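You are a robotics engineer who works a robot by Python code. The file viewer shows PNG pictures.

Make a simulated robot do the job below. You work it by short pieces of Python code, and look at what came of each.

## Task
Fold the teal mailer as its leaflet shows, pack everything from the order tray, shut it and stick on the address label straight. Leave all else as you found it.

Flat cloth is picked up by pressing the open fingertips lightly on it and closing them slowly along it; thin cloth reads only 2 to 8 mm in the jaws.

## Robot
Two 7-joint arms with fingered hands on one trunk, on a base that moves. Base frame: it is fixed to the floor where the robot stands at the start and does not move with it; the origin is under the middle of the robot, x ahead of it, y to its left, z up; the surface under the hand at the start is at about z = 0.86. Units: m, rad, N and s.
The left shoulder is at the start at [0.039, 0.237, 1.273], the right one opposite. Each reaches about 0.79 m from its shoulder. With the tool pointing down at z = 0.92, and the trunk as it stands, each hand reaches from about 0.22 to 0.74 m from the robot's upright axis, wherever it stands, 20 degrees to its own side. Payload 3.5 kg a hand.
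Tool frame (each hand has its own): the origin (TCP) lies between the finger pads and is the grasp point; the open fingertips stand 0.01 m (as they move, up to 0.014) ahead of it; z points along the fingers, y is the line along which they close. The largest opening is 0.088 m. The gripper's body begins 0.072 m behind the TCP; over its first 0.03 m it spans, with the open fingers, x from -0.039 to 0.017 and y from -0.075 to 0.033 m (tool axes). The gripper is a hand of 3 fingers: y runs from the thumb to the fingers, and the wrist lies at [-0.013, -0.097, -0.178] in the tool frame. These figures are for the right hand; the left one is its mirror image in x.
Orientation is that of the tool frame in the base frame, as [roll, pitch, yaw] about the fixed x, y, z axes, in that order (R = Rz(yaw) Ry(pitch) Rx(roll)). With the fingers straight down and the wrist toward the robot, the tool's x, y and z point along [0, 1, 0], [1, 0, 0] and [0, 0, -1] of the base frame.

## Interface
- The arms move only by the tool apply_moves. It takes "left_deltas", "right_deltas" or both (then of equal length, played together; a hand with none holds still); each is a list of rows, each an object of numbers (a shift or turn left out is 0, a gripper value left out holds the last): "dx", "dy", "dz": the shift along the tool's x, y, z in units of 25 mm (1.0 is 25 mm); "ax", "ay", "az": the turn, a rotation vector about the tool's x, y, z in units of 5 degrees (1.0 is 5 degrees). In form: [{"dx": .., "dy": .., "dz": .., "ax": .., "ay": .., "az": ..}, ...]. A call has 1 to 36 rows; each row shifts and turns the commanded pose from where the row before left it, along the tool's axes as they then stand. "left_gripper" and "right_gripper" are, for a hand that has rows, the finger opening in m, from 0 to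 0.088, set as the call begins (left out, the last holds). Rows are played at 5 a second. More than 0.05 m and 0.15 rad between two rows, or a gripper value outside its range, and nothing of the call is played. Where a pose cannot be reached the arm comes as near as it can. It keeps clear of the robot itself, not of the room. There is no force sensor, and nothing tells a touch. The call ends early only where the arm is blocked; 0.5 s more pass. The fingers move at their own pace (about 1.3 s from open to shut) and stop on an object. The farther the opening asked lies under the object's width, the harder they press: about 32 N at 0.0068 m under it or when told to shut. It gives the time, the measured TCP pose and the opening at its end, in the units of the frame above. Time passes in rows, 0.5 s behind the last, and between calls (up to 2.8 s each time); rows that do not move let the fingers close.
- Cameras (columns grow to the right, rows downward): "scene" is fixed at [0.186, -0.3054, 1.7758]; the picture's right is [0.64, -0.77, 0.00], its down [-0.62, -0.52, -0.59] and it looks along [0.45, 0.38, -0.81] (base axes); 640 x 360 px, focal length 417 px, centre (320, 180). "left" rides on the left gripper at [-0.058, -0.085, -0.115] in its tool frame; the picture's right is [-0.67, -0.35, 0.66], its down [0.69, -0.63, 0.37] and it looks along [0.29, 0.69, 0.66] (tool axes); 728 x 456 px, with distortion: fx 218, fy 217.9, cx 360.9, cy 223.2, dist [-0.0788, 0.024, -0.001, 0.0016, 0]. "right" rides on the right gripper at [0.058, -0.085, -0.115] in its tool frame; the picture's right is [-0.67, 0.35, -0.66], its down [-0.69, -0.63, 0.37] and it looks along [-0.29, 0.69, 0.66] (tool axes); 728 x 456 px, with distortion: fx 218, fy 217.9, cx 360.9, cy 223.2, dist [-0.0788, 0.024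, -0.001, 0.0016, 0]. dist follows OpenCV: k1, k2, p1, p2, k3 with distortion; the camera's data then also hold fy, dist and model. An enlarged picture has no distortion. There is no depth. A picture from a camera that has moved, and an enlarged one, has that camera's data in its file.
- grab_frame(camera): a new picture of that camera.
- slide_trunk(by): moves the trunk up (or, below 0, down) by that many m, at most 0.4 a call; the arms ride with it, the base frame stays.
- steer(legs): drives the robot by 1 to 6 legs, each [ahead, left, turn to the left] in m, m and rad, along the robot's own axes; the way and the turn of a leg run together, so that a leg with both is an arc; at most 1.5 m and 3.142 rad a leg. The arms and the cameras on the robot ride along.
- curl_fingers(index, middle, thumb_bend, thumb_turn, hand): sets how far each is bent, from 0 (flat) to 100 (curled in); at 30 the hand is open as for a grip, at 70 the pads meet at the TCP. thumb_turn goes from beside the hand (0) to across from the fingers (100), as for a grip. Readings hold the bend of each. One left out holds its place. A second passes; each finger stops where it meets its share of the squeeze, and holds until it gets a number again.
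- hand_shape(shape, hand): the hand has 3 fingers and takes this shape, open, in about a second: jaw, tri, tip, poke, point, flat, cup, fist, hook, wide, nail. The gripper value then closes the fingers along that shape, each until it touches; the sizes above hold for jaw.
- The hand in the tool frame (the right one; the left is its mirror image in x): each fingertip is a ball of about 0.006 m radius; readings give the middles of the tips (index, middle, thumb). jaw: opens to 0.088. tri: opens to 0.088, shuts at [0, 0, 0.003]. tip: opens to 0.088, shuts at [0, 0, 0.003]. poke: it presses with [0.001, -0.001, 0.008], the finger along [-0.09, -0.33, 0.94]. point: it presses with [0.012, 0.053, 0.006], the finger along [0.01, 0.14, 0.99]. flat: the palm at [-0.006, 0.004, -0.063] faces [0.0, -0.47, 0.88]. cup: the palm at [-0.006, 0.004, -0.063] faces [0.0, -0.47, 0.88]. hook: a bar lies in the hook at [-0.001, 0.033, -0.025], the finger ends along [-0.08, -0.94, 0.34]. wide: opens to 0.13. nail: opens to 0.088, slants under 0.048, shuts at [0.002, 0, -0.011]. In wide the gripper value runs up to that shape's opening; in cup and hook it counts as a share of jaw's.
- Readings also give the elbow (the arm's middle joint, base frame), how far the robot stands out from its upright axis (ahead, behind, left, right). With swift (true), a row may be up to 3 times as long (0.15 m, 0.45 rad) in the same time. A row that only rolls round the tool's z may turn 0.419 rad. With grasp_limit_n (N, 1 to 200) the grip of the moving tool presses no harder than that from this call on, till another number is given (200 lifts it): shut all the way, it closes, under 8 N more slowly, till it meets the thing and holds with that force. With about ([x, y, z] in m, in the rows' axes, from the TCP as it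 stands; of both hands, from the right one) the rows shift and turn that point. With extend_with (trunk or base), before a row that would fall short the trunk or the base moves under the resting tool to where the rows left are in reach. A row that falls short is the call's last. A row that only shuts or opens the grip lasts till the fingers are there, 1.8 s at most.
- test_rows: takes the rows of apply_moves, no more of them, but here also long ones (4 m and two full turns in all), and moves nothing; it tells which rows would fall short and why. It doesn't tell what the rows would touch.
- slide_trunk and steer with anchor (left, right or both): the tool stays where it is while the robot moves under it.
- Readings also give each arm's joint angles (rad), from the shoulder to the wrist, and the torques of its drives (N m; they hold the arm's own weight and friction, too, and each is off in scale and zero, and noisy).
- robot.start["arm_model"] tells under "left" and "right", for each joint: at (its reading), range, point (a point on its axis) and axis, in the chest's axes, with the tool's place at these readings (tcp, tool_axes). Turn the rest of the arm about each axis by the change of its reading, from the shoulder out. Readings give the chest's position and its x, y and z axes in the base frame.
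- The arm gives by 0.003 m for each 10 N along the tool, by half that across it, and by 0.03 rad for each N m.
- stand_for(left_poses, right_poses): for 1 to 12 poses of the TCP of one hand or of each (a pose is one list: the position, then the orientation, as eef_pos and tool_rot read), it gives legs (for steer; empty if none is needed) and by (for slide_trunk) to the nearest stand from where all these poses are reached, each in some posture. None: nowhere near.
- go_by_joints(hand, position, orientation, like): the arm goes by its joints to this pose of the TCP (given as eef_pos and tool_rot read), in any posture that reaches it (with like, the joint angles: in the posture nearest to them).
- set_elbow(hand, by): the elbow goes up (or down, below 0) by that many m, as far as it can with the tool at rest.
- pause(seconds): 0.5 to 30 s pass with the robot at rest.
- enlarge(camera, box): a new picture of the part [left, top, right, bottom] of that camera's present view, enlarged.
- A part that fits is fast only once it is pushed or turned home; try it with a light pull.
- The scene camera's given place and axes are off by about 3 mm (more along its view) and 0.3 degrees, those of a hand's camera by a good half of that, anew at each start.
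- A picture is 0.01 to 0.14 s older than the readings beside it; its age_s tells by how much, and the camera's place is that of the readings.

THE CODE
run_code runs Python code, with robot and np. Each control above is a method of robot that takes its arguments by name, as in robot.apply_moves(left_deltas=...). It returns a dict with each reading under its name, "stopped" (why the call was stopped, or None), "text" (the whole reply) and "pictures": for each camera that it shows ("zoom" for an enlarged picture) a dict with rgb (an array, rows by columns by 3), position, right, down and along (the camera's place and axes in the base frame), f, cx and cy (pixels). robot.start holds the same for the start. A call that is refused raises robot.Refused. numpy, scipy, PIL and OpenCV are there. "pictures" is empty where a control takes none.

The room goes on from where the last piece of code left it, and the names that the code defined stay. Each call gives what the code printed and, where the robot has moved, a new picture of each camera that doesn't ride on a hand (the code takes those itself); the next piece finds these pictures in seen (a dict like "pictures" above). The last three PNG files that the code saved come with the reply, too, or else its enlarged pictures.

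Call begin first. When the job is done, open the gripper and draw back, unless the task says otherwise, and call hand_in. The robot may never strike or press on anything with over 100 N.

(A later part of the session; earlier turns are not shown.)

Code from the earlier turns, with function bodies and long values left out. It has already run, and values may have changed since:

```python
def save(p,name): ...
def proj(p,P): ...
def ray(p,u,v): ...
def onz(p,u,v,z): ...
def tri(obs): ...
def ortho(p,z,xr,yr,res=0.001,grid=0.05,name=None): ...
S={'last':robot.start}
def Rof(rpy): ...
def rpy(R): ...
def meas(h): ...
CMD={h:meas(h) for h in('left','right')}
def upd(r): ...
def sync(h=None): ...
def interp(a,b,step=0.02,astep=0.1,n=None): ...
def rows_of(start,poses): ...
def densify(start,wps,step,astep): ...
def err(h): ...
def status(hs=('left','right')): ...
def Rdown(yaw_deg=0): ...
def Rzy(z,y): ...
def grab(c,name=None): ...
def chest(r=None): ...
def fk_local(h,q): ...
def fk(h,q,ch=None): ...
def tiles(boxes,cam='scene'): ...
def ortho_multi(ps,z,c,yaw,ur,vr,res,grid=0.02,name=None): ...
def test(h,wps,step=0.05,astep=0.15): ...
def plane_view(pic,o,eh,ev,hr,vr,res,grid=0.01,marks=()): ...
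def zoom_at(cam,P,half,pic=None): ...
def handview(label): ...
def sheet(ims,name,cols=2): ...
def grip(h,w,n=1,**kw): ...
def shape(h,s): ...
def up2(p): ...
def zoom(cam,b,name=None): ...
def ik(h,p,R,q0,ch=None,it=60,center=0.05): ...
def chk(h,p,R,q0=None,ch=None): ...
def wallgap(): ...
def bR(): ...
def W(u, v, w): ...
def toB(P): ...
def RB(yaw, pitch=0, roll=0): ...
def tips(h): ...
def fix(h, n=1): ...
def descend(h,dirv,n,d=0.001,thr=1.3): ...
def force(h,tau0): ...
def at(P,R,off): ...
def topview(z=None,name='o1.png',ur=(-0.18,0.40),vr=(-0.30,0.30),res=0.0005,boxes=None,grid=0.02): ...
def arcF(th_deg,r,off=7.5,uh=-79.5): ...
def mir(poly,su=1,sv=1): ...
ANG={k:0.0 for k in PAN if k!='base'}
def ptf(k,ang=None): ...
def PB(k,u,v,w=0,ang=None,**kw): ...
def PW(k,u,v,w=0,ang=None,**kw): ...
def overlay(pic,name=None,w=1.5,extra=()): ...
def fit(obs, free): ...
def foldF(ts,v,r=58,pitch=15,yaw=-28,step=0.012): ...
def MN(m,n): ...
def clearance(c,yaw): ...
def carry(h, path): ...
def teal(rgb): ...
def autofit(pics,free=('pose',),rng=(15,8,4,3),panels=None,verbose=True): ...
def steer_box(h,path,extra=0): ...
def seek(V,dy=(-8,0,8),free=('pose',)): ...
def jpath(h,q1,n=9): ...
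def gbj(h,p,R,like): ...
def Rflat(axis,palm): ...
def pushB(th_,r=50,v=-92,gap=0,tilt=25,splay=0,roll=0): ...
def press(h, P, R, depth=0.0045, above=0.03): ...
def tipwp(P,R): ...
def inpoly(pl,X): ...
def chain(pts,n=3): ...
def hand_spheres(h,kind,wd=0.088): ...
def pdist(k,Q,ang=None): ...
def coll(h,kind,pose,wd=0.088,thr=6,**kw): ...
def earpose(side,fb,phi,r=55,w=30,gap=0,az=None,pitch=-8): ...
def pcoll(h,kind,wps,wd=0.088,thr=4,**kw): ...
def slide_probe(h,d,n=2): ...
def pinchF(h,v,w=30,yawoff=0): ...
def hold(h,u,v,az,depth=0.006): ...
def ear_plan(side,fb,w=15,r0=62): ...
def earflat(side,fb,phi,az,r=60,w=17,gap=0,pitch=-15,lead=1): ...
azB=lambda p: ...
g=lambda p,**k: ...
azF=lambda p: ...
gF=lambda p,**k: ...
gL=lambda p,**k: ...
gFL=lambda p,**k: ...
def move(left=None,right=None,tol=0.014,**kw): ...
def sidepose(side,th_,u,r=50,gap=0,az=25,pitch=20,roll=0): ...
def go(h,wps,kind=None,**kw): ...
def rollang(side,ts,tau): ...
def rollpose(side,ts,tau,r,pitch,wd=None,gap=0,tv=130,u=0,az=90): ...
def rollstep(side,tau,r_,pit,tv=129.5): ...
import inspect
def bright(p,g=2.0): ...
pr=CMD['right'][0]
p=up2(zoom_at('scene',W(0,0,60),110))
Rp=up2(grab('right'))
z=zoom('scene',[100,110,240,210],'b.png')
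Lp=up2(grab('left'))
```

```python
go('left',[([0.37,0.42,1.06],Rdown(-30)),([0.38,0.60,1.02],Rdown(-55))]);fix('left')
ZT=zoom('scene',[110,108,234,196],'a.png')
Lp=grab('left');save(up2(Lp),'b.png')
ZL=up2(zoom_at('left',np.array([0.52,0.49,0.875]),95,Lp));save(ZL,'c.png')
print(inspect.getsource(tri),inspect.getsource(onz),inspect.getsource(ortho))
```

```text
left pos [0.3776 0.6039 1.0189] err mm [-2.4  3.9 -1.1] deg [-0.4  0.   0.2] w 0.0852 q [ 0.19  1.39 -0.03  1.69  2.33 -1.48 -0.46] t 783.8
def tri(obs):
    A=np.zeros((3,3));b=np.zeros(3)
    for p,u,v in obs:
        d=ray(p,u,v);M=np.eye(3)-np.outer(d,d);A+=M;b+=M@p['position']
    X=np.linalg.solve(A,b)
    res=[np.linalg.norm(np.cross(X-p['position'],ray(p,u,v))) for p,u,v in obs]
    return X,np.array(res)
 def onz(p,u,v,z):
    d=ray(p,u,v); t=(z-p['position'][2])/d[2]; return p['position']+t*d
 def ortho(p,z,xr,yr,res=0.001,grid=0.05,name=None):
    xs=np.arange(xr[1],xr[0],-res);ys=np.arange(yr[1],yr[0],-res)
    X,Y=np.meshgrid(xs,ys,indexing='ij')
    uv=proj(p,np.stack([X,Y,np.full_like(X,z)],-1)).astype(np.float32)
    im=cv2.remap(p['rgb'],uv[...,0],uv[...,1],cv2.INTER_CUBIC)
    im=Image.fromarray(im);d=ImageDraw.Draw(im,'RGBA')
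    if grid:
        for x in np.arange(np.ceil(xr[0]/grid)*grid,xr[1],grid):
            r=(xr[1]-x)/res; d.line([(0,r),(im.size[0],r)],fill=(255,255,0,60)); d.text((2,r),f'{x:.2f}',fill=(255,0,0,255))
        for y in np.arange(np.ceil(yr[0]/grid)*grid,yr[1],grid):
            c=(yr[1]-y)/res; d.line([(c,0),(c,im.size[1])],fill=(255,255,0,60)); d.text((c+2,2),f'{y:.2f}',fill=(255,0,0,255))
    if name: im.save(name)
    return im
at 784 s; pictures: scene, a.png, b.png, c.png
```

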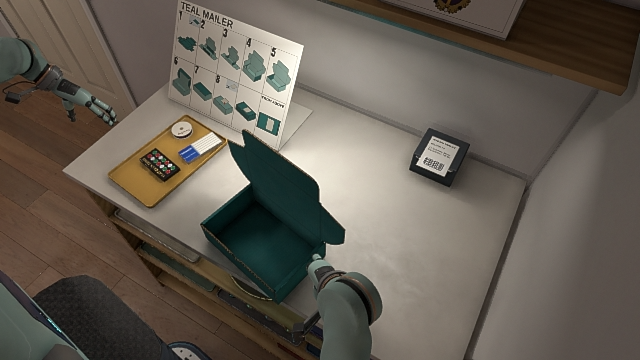

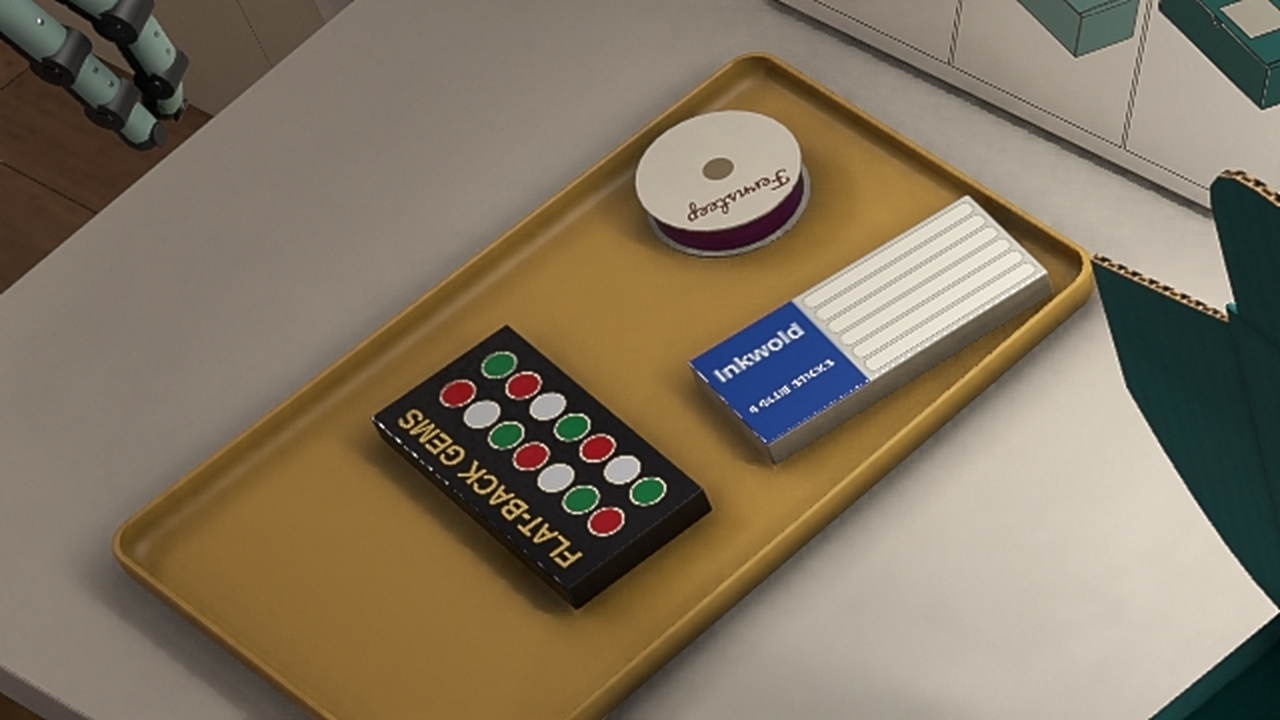

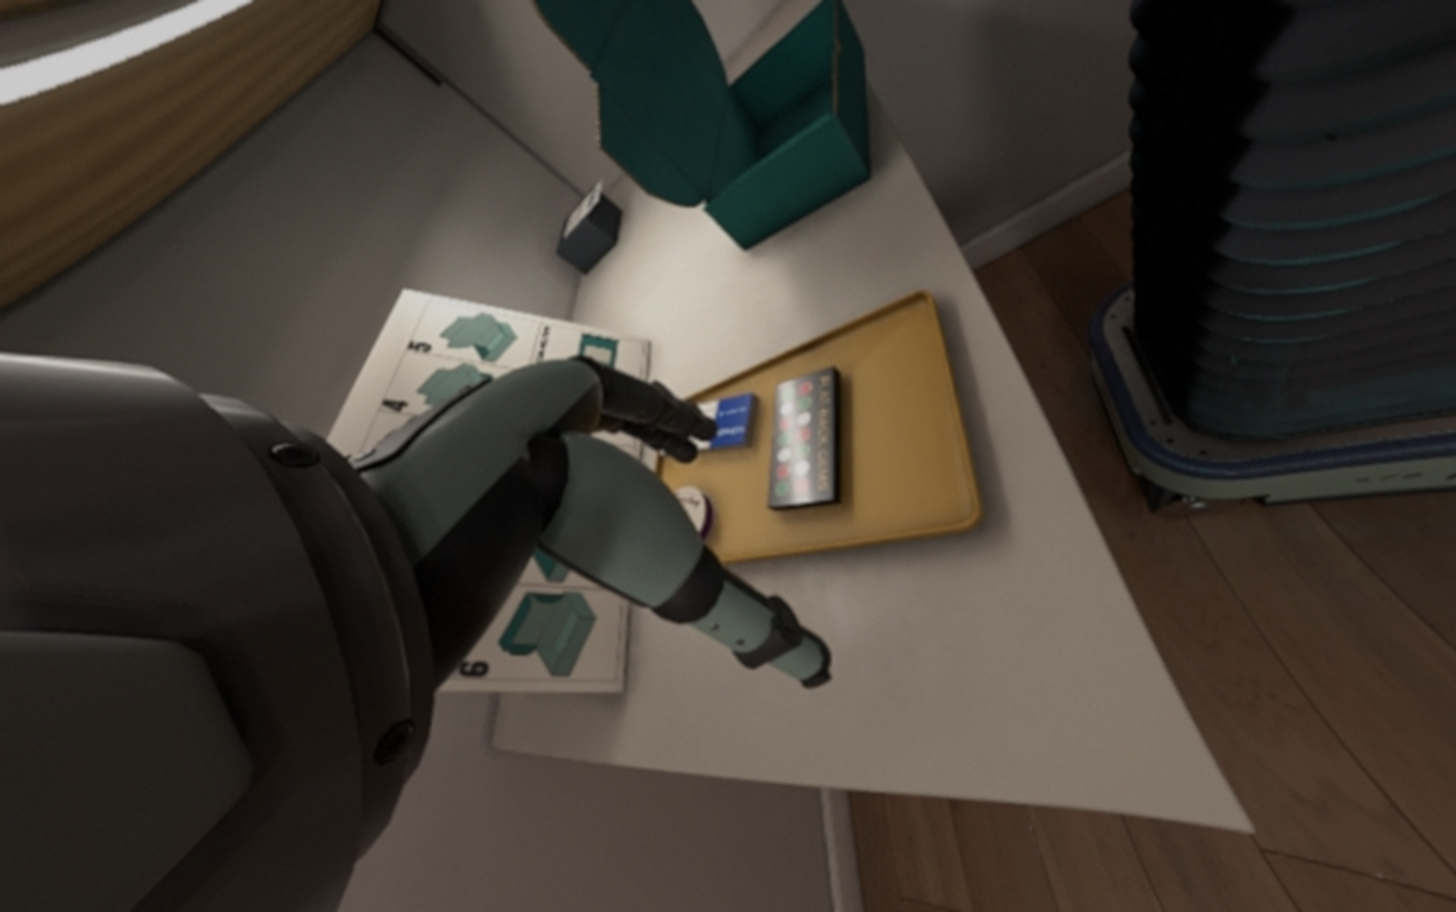

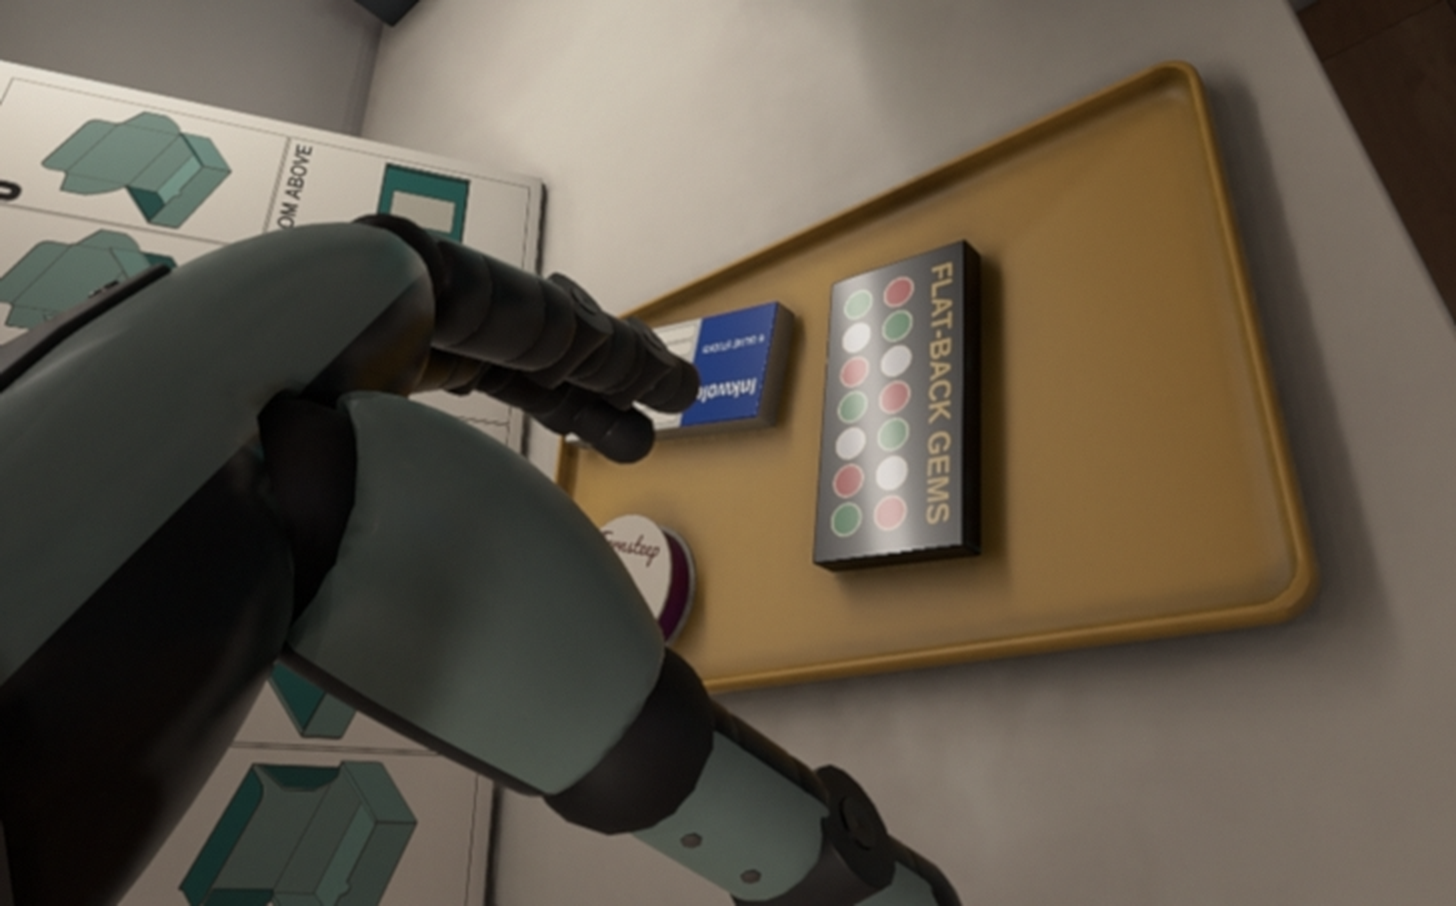

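```python
G={'gem near-right':((567,588),(965,240)),'gem far-right':((703,490),(832,283)),'gem far-left':((508,325),(813,562)),'gem near-left':((372,418),(965,545)),
'glue near-right':((768,444),(779,302)),'glue near-left':((689,362),(757,415)),'glue mid-right':((870,379),(701,319)),
'gem nr bottom':((577,608),(980,255)),'glue nr bottom':((775,463),(795,316))}
X={}
for k,(a,b) in G.items():
    X[k],r=tri([(ZT,*a),(ZL,*b)]);print(k,np.round(X[k],4),np.round(r*1000,1))
zt=X['glue near-right'][2]
for k,a in {'glue far-left':(967,195),'glue far-right':(1047,272)}.items(): X[k]=onz(ZT,*a,zt);print(k,X[k])
for z in (0.880,0.885,0.89):
    c=onz(ZT,718,168,z);print(z,c,[round(np.linalg.norm(onz(ZT,*q,z)-c),4) for q in [(636,182),(802,158),(735,110),(705,230)]])
print('spool bottom',onz(ZT,718,256,0.864),onz(ZT,810,190,0.864), onz(ZT,705,230,0.885))
for k,a in {'tray fr':(1088,262),'tray fl':(752,54),'tray nl':(115,543)}.items(): print(k,onz(ZT,*a,0.873))
print(tri([(ZT,115,543),(ZL,1300,608)]))
```

```text
gem near-right [0.4184 0.434  0.8789] [0.5 0.5]
gem far-right [0.4728 0.4323 0.879 ] [0.8 0.8]
gem far-left [0.4752 0.5407 0.8788] [0.5 0.5]
gem near-left [0.4201 0.5422 0.8786] [0.2 0.2]
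glue near-right [0.4992 0.4316 0.8781] [0.4 0.4]
glue near-left [0.5048 0.4798 0.879 ] [0.6 0.6]
glue mid-right [0.5398 0.4268 0.8789] [0.9 0.9]
gem nr bottom [0.4183 0.4339 0.868 ] [0.6 0.6]
glue nr bottom [0.4993 0.4324 0.8671] [0.6 0.6]
glue far-left [0.6171 0.4658 0.8781]
glue far-right [0.6107 0.4168 0.8781]
0.88 [0.5678 0.542  0.88  ] [np.float64(0.0286), np.float64(0.0295), np.float64(0.0285), np.float64(0.0296)]
0.885 [0.5657 0.5373 0.885 ] [np.float64(0.0285), np.float64(0.0293), np.float64(0.0283), np.float64(0.0295)]
0.89 [0.5635 0.5326 0.89  ] [np.float64(0.0283), np.float64(0.0291), np.float64(0.0282), np.float64(0.0293)]
spool bottom [0.5474 0.5235 0.864 ] [0.589  0.5232 0.864 ] [0.5439 0.5175 0.885 ]
tray fr [0.6256 0.4134 0.873 ]
tray fl [0.6155 0.5843 0.873 ]
tray nl [0.335  0.5681 0.873 ]
(array([0.3355, 0.5676, 0.8737]), array([0.0007, 0.0007]))
at 784 s; pictures: none, as the robot has not moved
```

```python
gc=np.mean([X[k] for k in('gem near-right','gem far-right','gem far-left','gem near-left')],0);print(gc)
Rg=Rdown(-1.2)
Pg=np.array([gc[0],gc[1],0.877])-Rg[:,0]*0.018
place=[(W(-45,200,130),RB(-50)),(W(-15,20,120),RB(-90)),(W(-7,-56,110),RB(-90)),(W(-7,-56,14),RB(-90))]
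print(test('left',[(Pg+[0,0,0.09],Rg),(Pg,Rg),(Pg+[0,0,0.11],Rg)]+place))
pcoll('left','jaw',[(Pg+[0,0,0.11],Rg)]+place,wd=0.064)
print(coll('left','jaw',place[-1],0.064,thr=15))
go('left',[(Pg+[0,0,0.09],Rg),(Pg+[0,0,0.022],Rg)],lg=0.070);fix('left')
print(np.round(tips('left'),4))
Lp=grab('left');overlay(up2(zoom_at('left',Pg,90,Lp)),'a.png',extra=[X[k] for k in X])
```

```text
[0.4466 0.4873 0.8788]
every row is in reach
left fingertips at the last pose, as now bent (base frame): [[0.445, -0.012, 0.873], [0.459, -0.013, 0.872], [0.453, 0.087, 0.875]]
  path 46 / 49 ['middle-eBR:3']
  path 47 / 49 ['middle-eBR:2']
  path 48 / 49 ['index-base:4', 'middle-base:4', 'middle-eBR:1']
['index-base:4', 'index-eFR:13', 'index-table:7', 'middle-base:4', 'middle-eFR:7', 'middle-eBR:1', 'middle-SR:14', 'middle-IR:7', 'middle-table:7', 'thumb-base:5', 'thumb-table:8']
left pos [0.4487 0.4685 0.8996] err mm [ 2.4 -0.8  0.6] deg [ 0.2  0.  -0.1] w 0.0698 q [ 0.45  1.03 -0.57  1.97  1.01 -1.34  1.14] t 787.7
[[0.4869 0.4616 0.8961]
 [0.4871 0.4763 0.8952]
 [0.4047 0.4683 0.8973]]
at 788 s; pictures: scene, a.png
```

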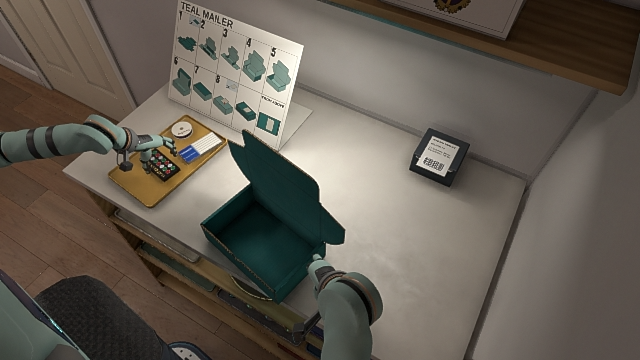

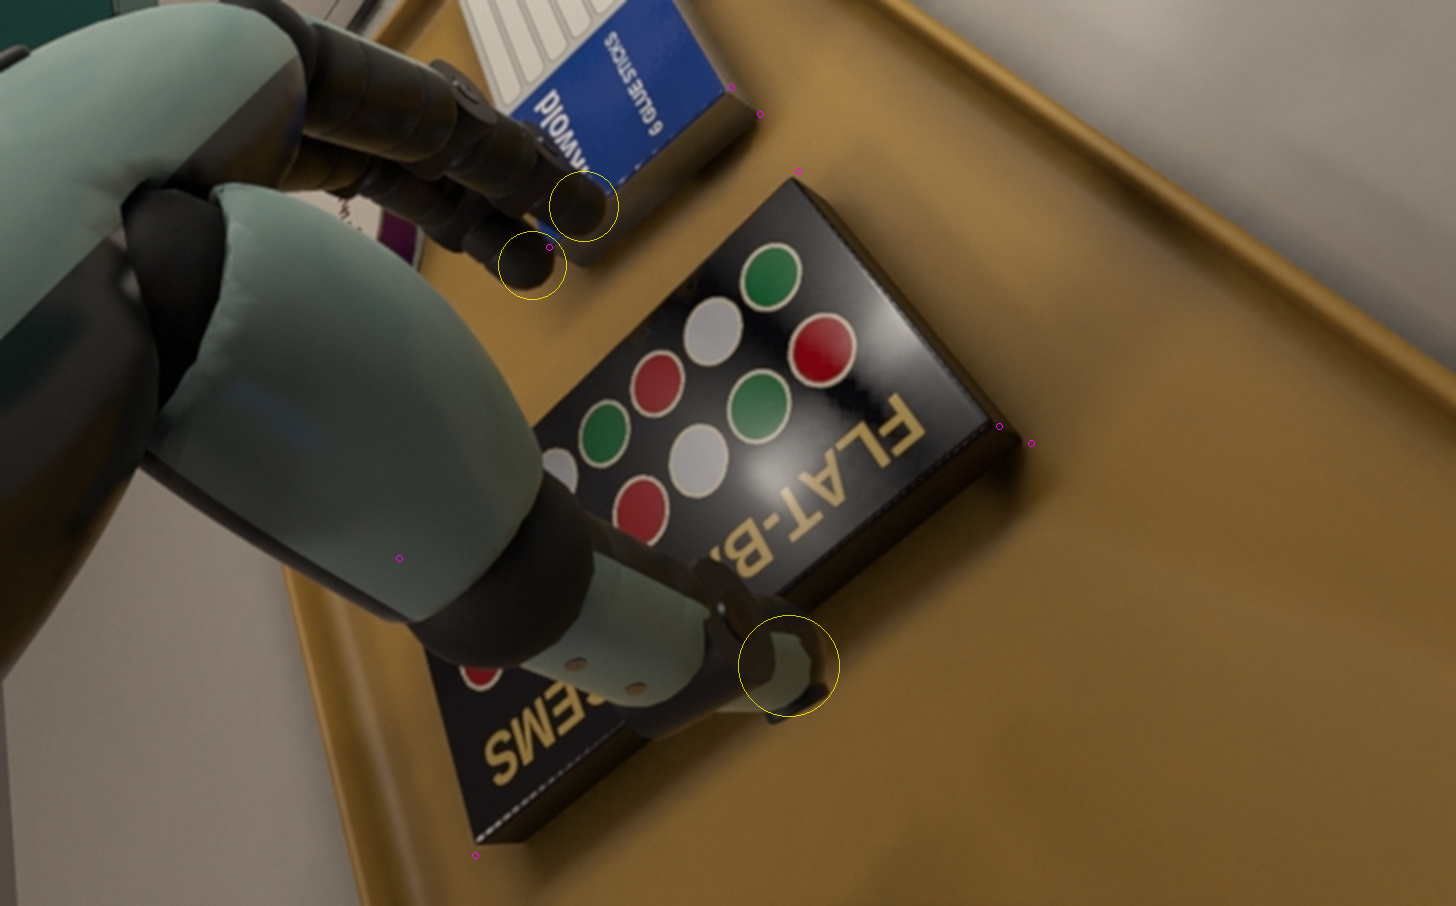

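```python
ANG.update(eFL=90,eBL=90,eFR=90,eBR=90)
move(left=[(Pg,Rg)],step=0.008)
grip('left',0.0,n=3,grasp_limit_n=10);print(S['last']['left_width'],np.round(tips('left'),4))
move(left=[(Pg+[0,0,0.02],Rg)],step=0.006,quiet=True)
move(left=[(Pg+[0,0,0.11],Rg)])
Lp=grab('left');save(up2(Lp),'a.png')
```

```text
left pos [0.4458 0.4686 0.8766] err mm [-0.5 -0.7 -0.4] deg [ 0.3  0.  -0.2] w 0.0698 q [ 0.42  1.01 -0.58  1.94  0.95 -1.29  1.12] t 789.2
0.0514 [[0.4784 0.4626 0.8729]
 [0.479  0.4771 0.8741]
 [0.4151 0.4692 0.8736]]
left pos [0.4437 0.4695 0.9855] err mm [-2.6  0.2 -1.5] deg [-0.2 -0.1 -0.2] w 0.0006 q [ 0.55  1.16 -0.47  2.09  1.27 -1.52  1.23] t 793.7
at 794 s; pictures: scene, a.png
```

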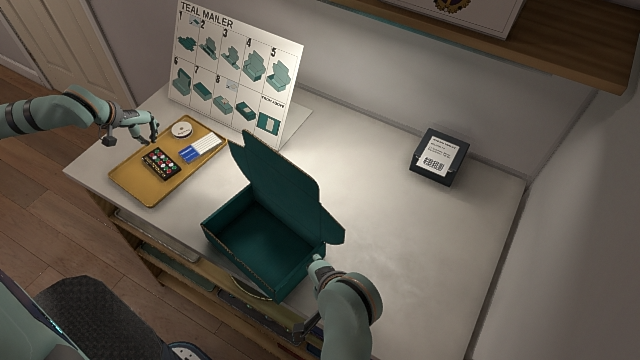

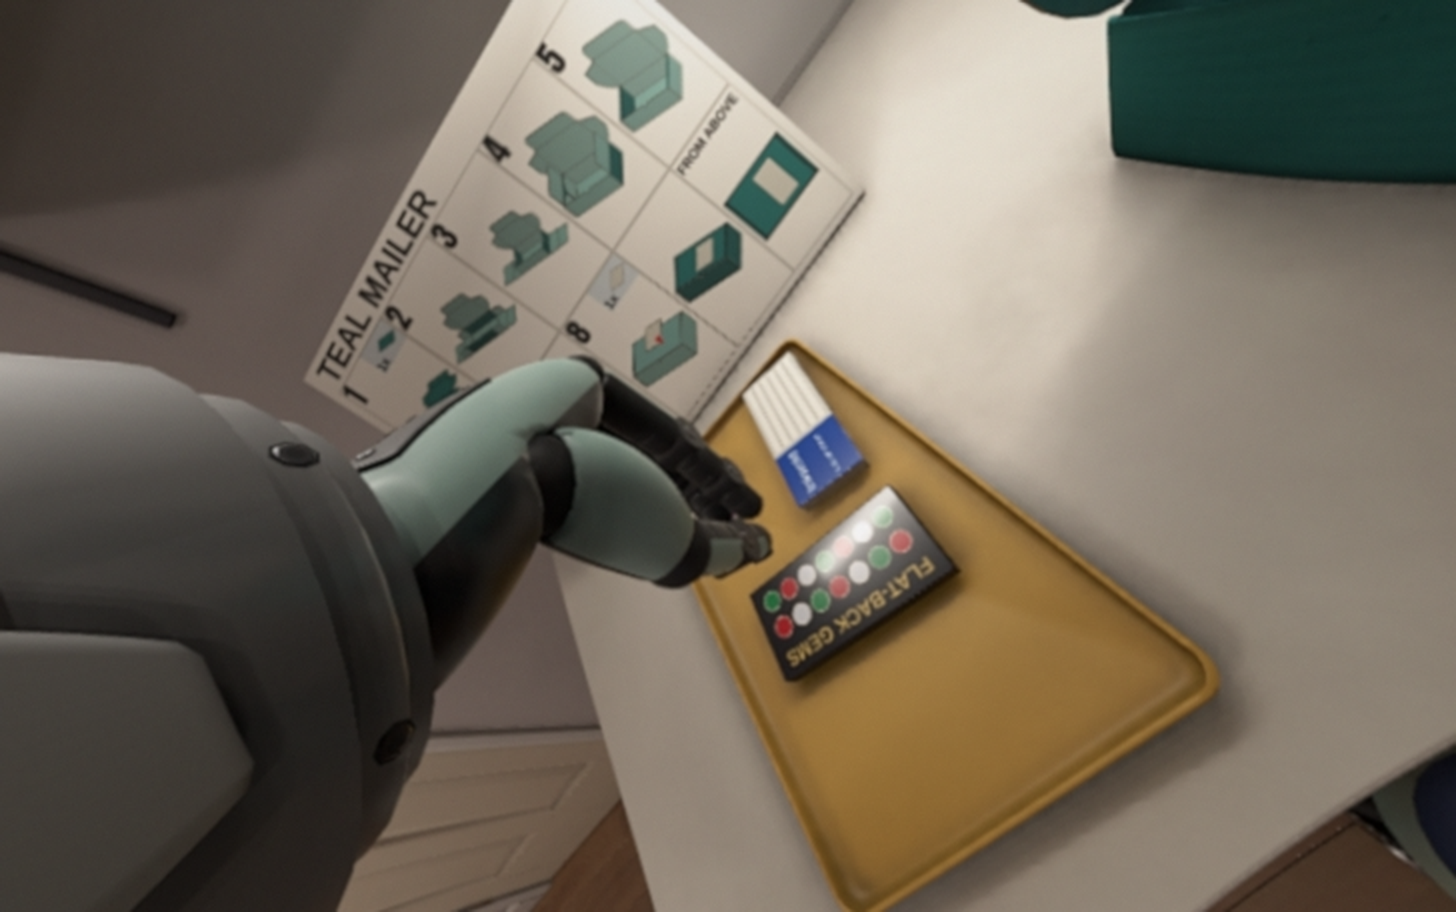

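```python
move(left=[([0.38,0.55,1.03],Rdown(-40))],lg=0.070)
ZT=zoom('scene',[110,108,234,196],'a.png')
```

```text
left pos [0.3782 0.5481 1.0295] err mm [-1.8 -1.9 -0.5] deg [-0.3 -0.3  0.1] w 0.0688 q [ 0.14  1.46 -0.02  1.98  2.03 -1.21 -0.02] t 795.7
at 796 s; pictures: scene, a.png
```

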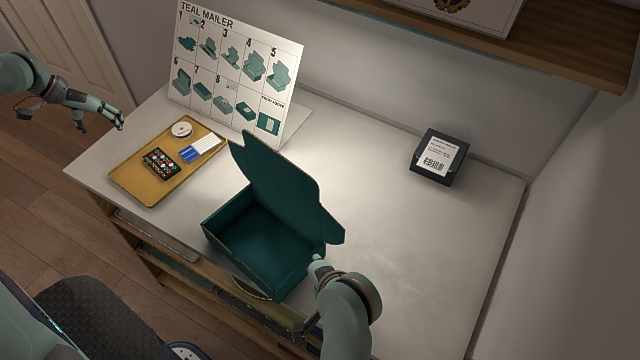

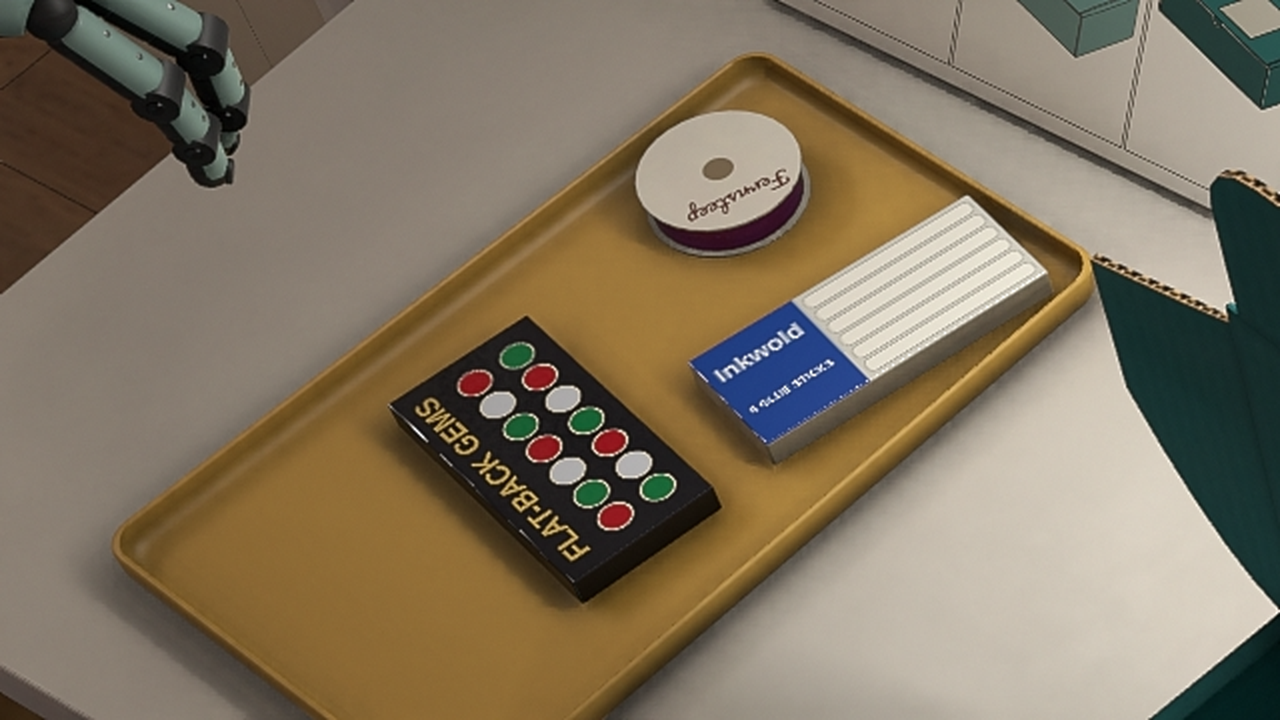

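```python
def rect(p,pts,z):
    Q=np.array([onz(p,*q,z) for q in pts]);c=Q.mean(0)
    d=(Q[1]-Q[0])+(Q[2]-Q[3]);e=(Q[3]-Q[0])+(Q[2]-Q[1])
    a1=np.degrees(np.arctan2(d[1],d[0]));a2=np.degrees(np.arctan2(e[1],e[0]))
    print('centre',np.round(c,4),'sides',round(np.linalg.norm(d)*500,1),round(np.linalg.norm(e)*500,1),'az',round(a1,1),round(a2,1));return c,a1,a2
gc,a1,a2=rect(ZT,[(573,582),(713,486),(527,316),(388,405)],0.879)
Rg=Rdown(a2-90);Pg=np.array([gc[0],gc[1],0.8745])+Rg[:,0]*0.000
go('left',[(Pg+[0,0,0.09],Rg),(Pg+[0,0,0.022],Rg)]);fix('left')
move(left=[(Pg,Rg)],step=0.006)
print(np.round(tips('left'),4))
Lp=grab('left')
z=bright(up2(zoom_at('scene',Pg,22)),1.5);overlay(z,'a.png')
grip('left',0.048,n=3,grasp_limit_n=12);print(S['last']['left_width'],np.round(tips('left'),4),S['last']['left_bend'])
z=bright(up2(zoom_at('scene',Pg,22)),1.5);overlay(z,'b.png')
overlay(bright(up2(zoom_at('left',Pg,70,Lp)),1.5),'c.png')
```

```text
centre [0.451  0.4864 0.879 ] sides 54.7 108.2 az -3.8 86.7
left pos [0.4499 0.4834 0.8944] err mm [-1.1 -3.  -2.1] deg [-0.1 -0.3  0. ] w 0.0688 q [ 0.42  1.06 -0.54  1.94  1.03 -1.25  1.04] t 798.3
left pos [0.4502 0.4867 0.8756] err mm [-0.8  0.3  1.1] deg [0.3 0.1 0.2] w 0.0688 q [ 0.41  1.03 -0.56  1.89  0.99 -1.21  1.  ] t 799.9
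[[0.4905 0.4796 0.8729]
 [0.492  0.4929 0.8723]
 [0.4075 0.4898 0.8737]]
0.0502 [[0.4808 0.4828 0.8716]
 [0.4824 0.4964 0.8725]
 [0.4193 0.4908 0.872 ]] [47.0, 47.0, 47.0, 100.0]
at 801 s; pictures: scene, a.png, b.png, c.png
```

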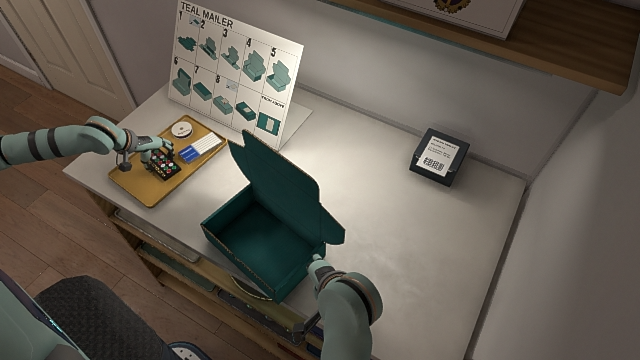

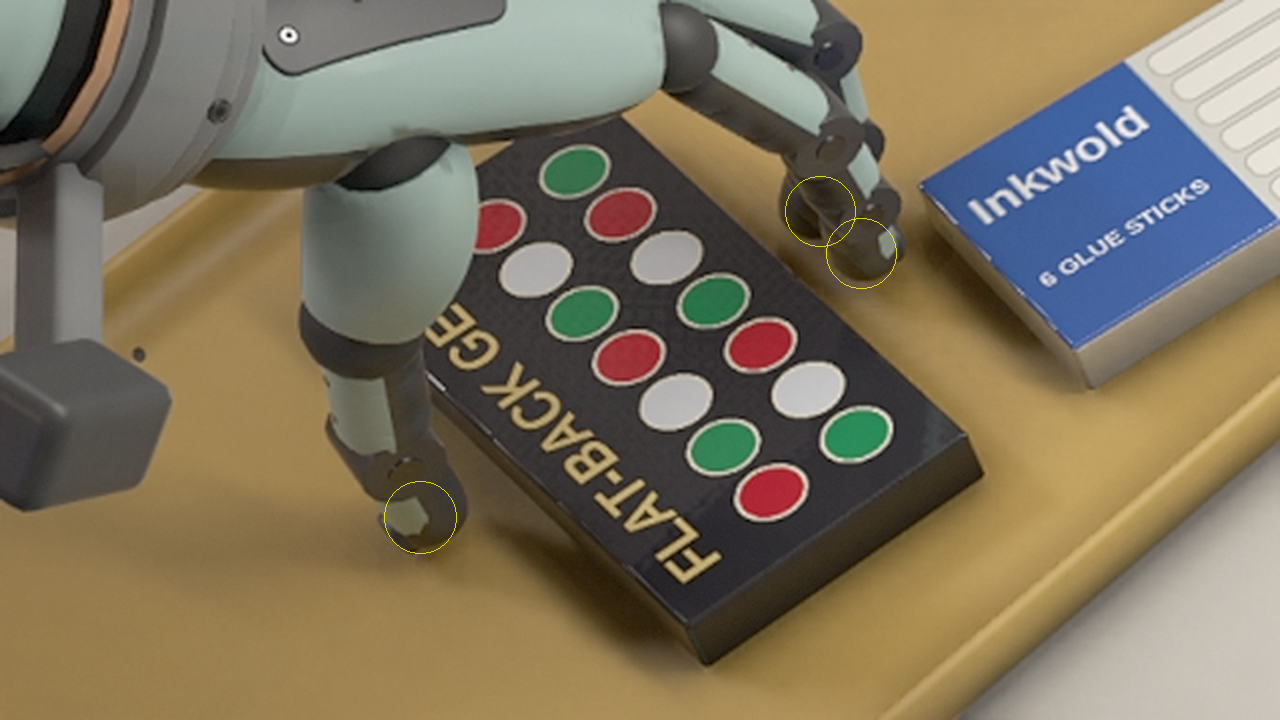

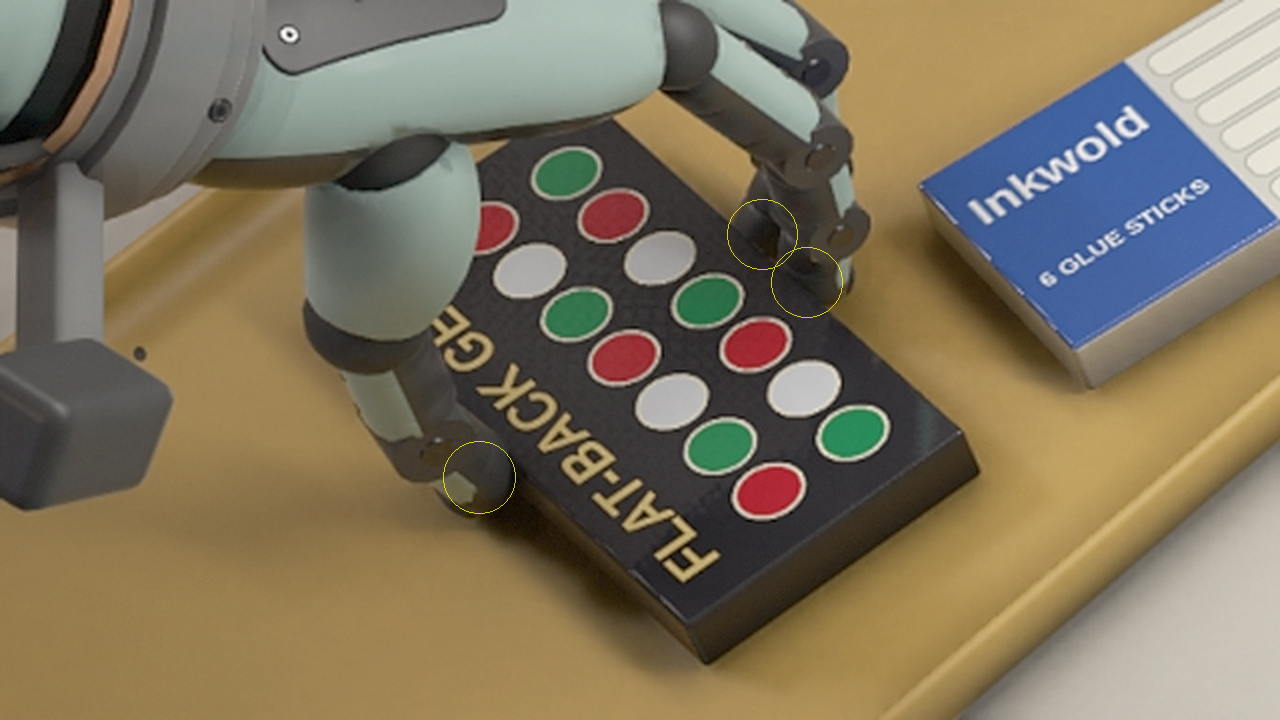

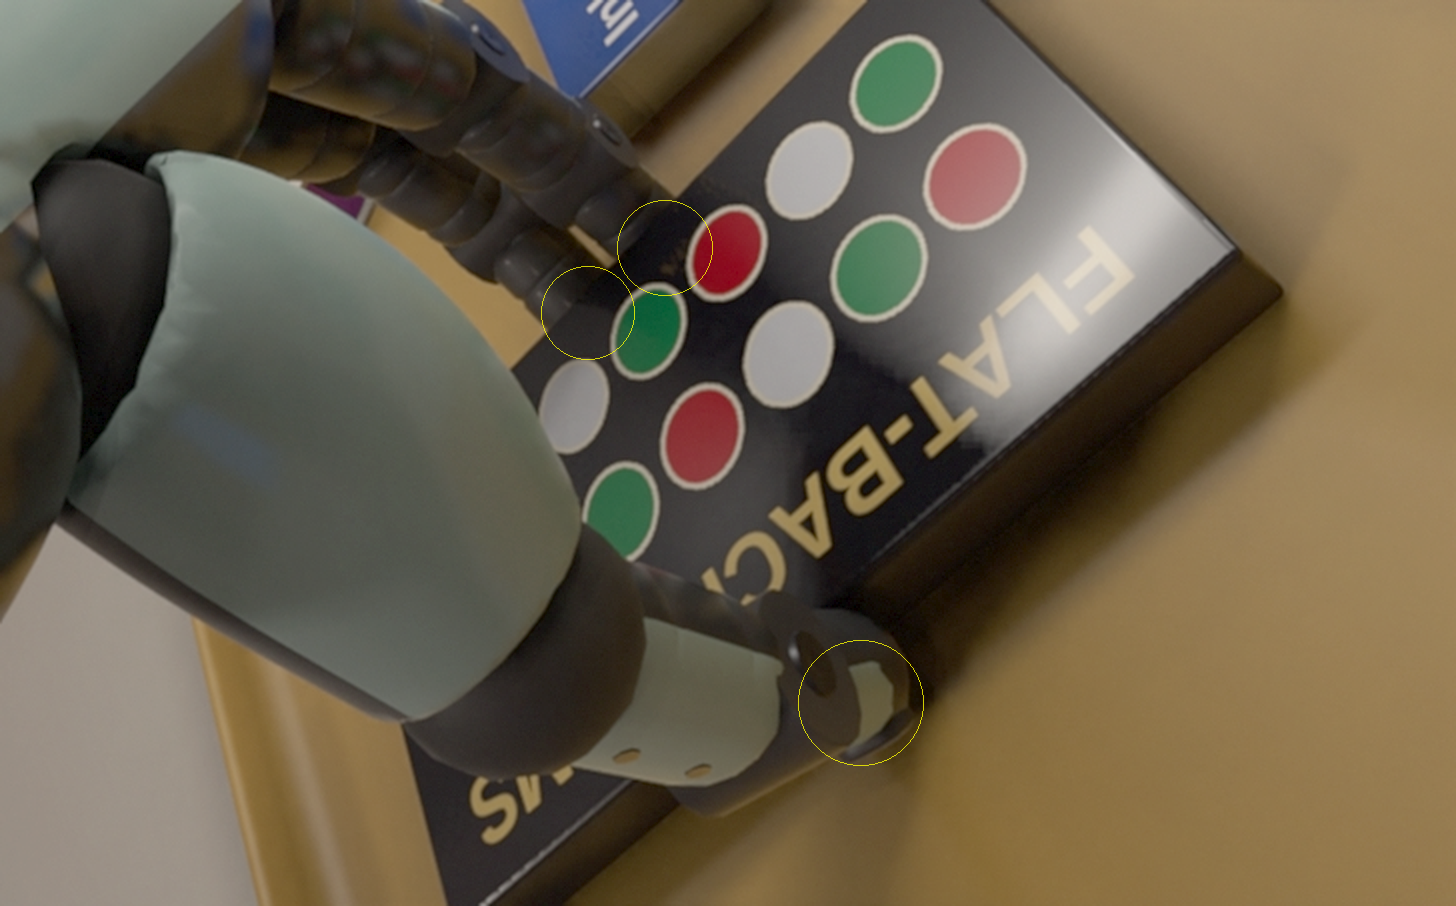

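```python
move(left=[(Pg+[0,0,0.012],Rg)],step=0.003)
z=bright(up2(zoom_at('scene',Pg,22)),1.5);save(z,'b.png')
save(bright(up2(zoom_at('left',Pg,70,Lp)),1.5),'c.png');print(S['last']['left_bend'])
```

```text
left pos [0.451  0.4869 0.8872] err mm [0.  0.5 0.7] deg [0.3 0.1 0.2] w 0.0494 q [ 0.42  1.05 -0.55  1.91  1.02 -1.24  1.02] t 802.6
[47.0, 47.0, 48.0, 100.0]
at 803 s; pictures: scene, b.png, c.png
```

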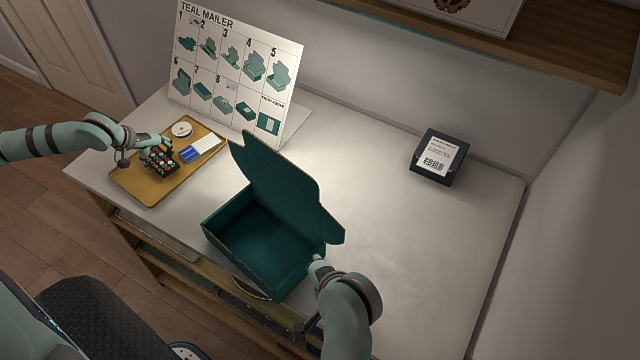

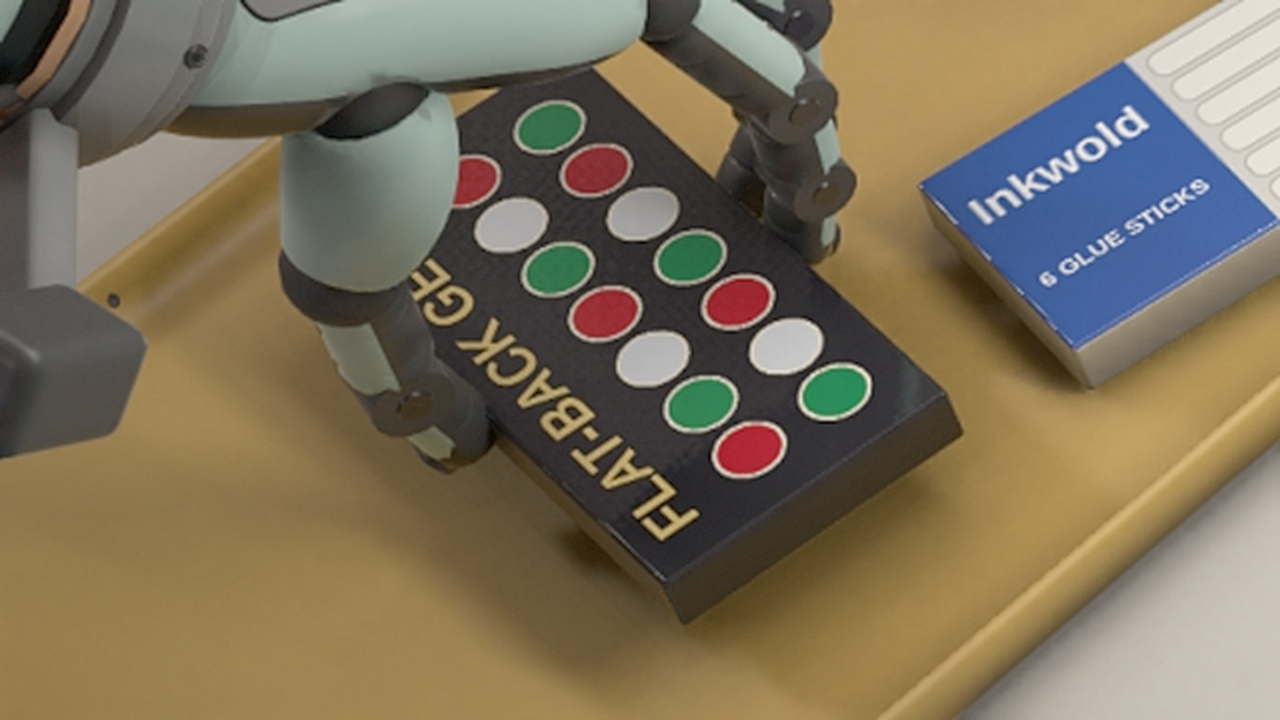

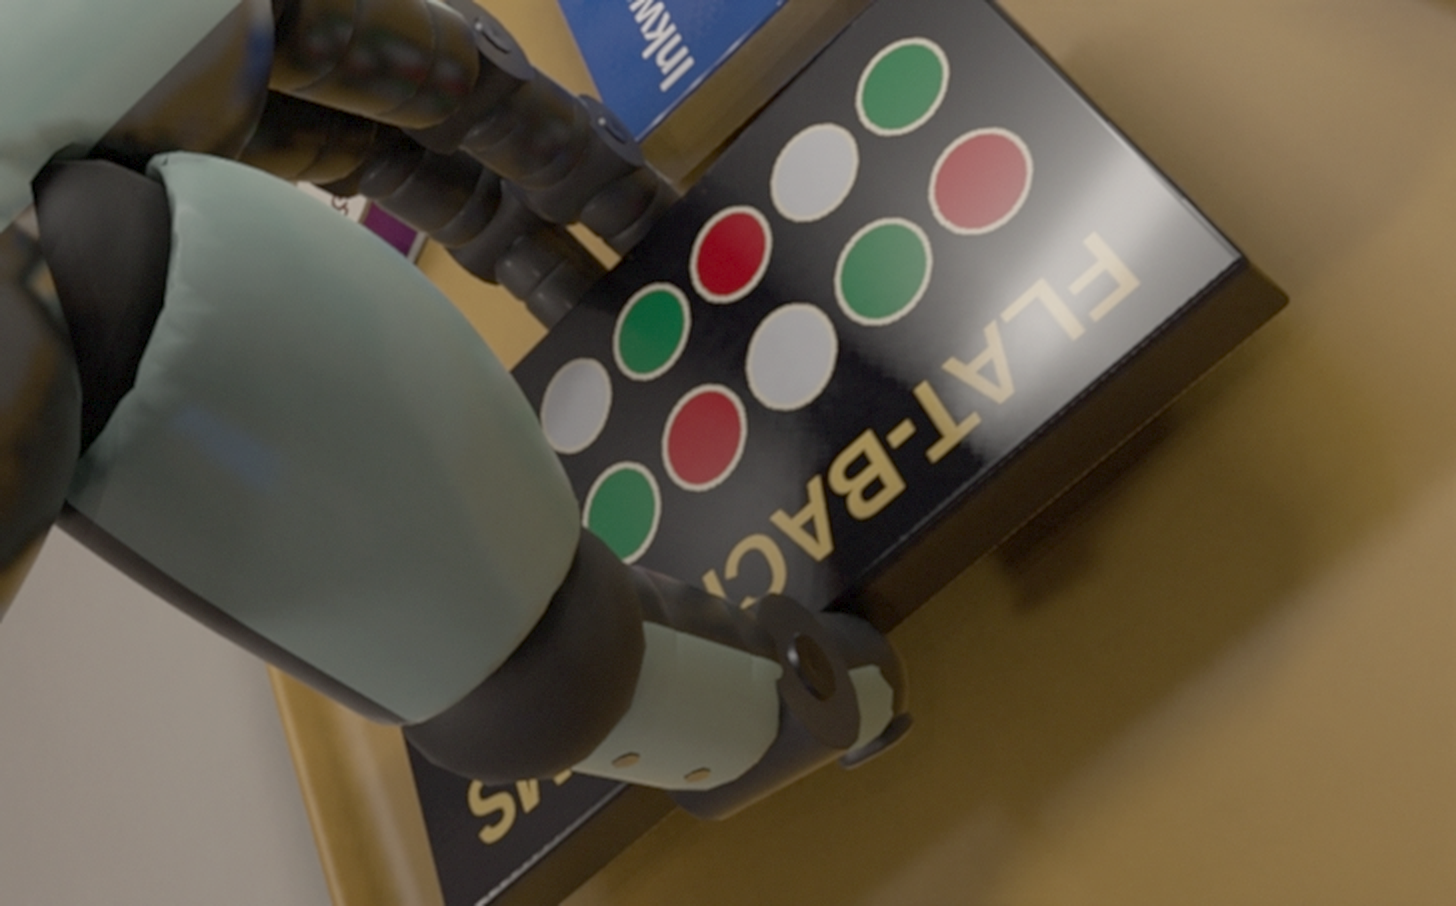

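```python
move(left=[(Pg+[0,0,0.03],Rg)],step=0.006)
upd(robot.pause(seconds=1.5))
save(bright(up2(zoom_at('left',Pg+[0,0,0.0],70,Lp)),1.5),'c.png');print(S['last']['left_width'])
place=[(W(-45,220,112),RB(-50)),(W(-15,40,105),RB(-90)),(W(0,-54,95),RB(-90)),(W(6,-54,50),RB(-90)),(W(8,-54,12),RB(-90))]
print(test('left',[(Pg+[0,0,0.10],Rg)]+place))
for q in place: print(coll('left','jaw',q,0.062,thr=15))
print(toB(CMD['right'][0]))
```

```text
left pos [0.4512 0.4867 0.9056] err mm [0.2 0.3 1.1] deg [0.3 0.1 0.2] w 0.05 q [ 0.44  1.08 -0.53  1.94  1.07 -1.28  1.04] t 803.6
0.0501
every row is in reach
left fingertips at the last pose, as now bent (base frame): [[0.46, 0.011, 0.872], [0.474, 0.011, 0.872], [0.467, 0.074, 0.872]]
[]
[]
['wrist-tuck:3']
['wrist-lid:1', 'wrist-tuck:0', 'middle-spR:12', 'middle-IR:11']
['wrist-lid:1', 'wrist-tuck:10', 'index-base:2', 'index-table:5', 'middle-base:2', 'middle-eBR:13', 'middle-IR:10', 'middle-table:5', 'thumb-base:3', 'thumb-table:6']
[ -45.3856 -217.6595  160.    ]
at 805 s; pictures: scene, c.png
```

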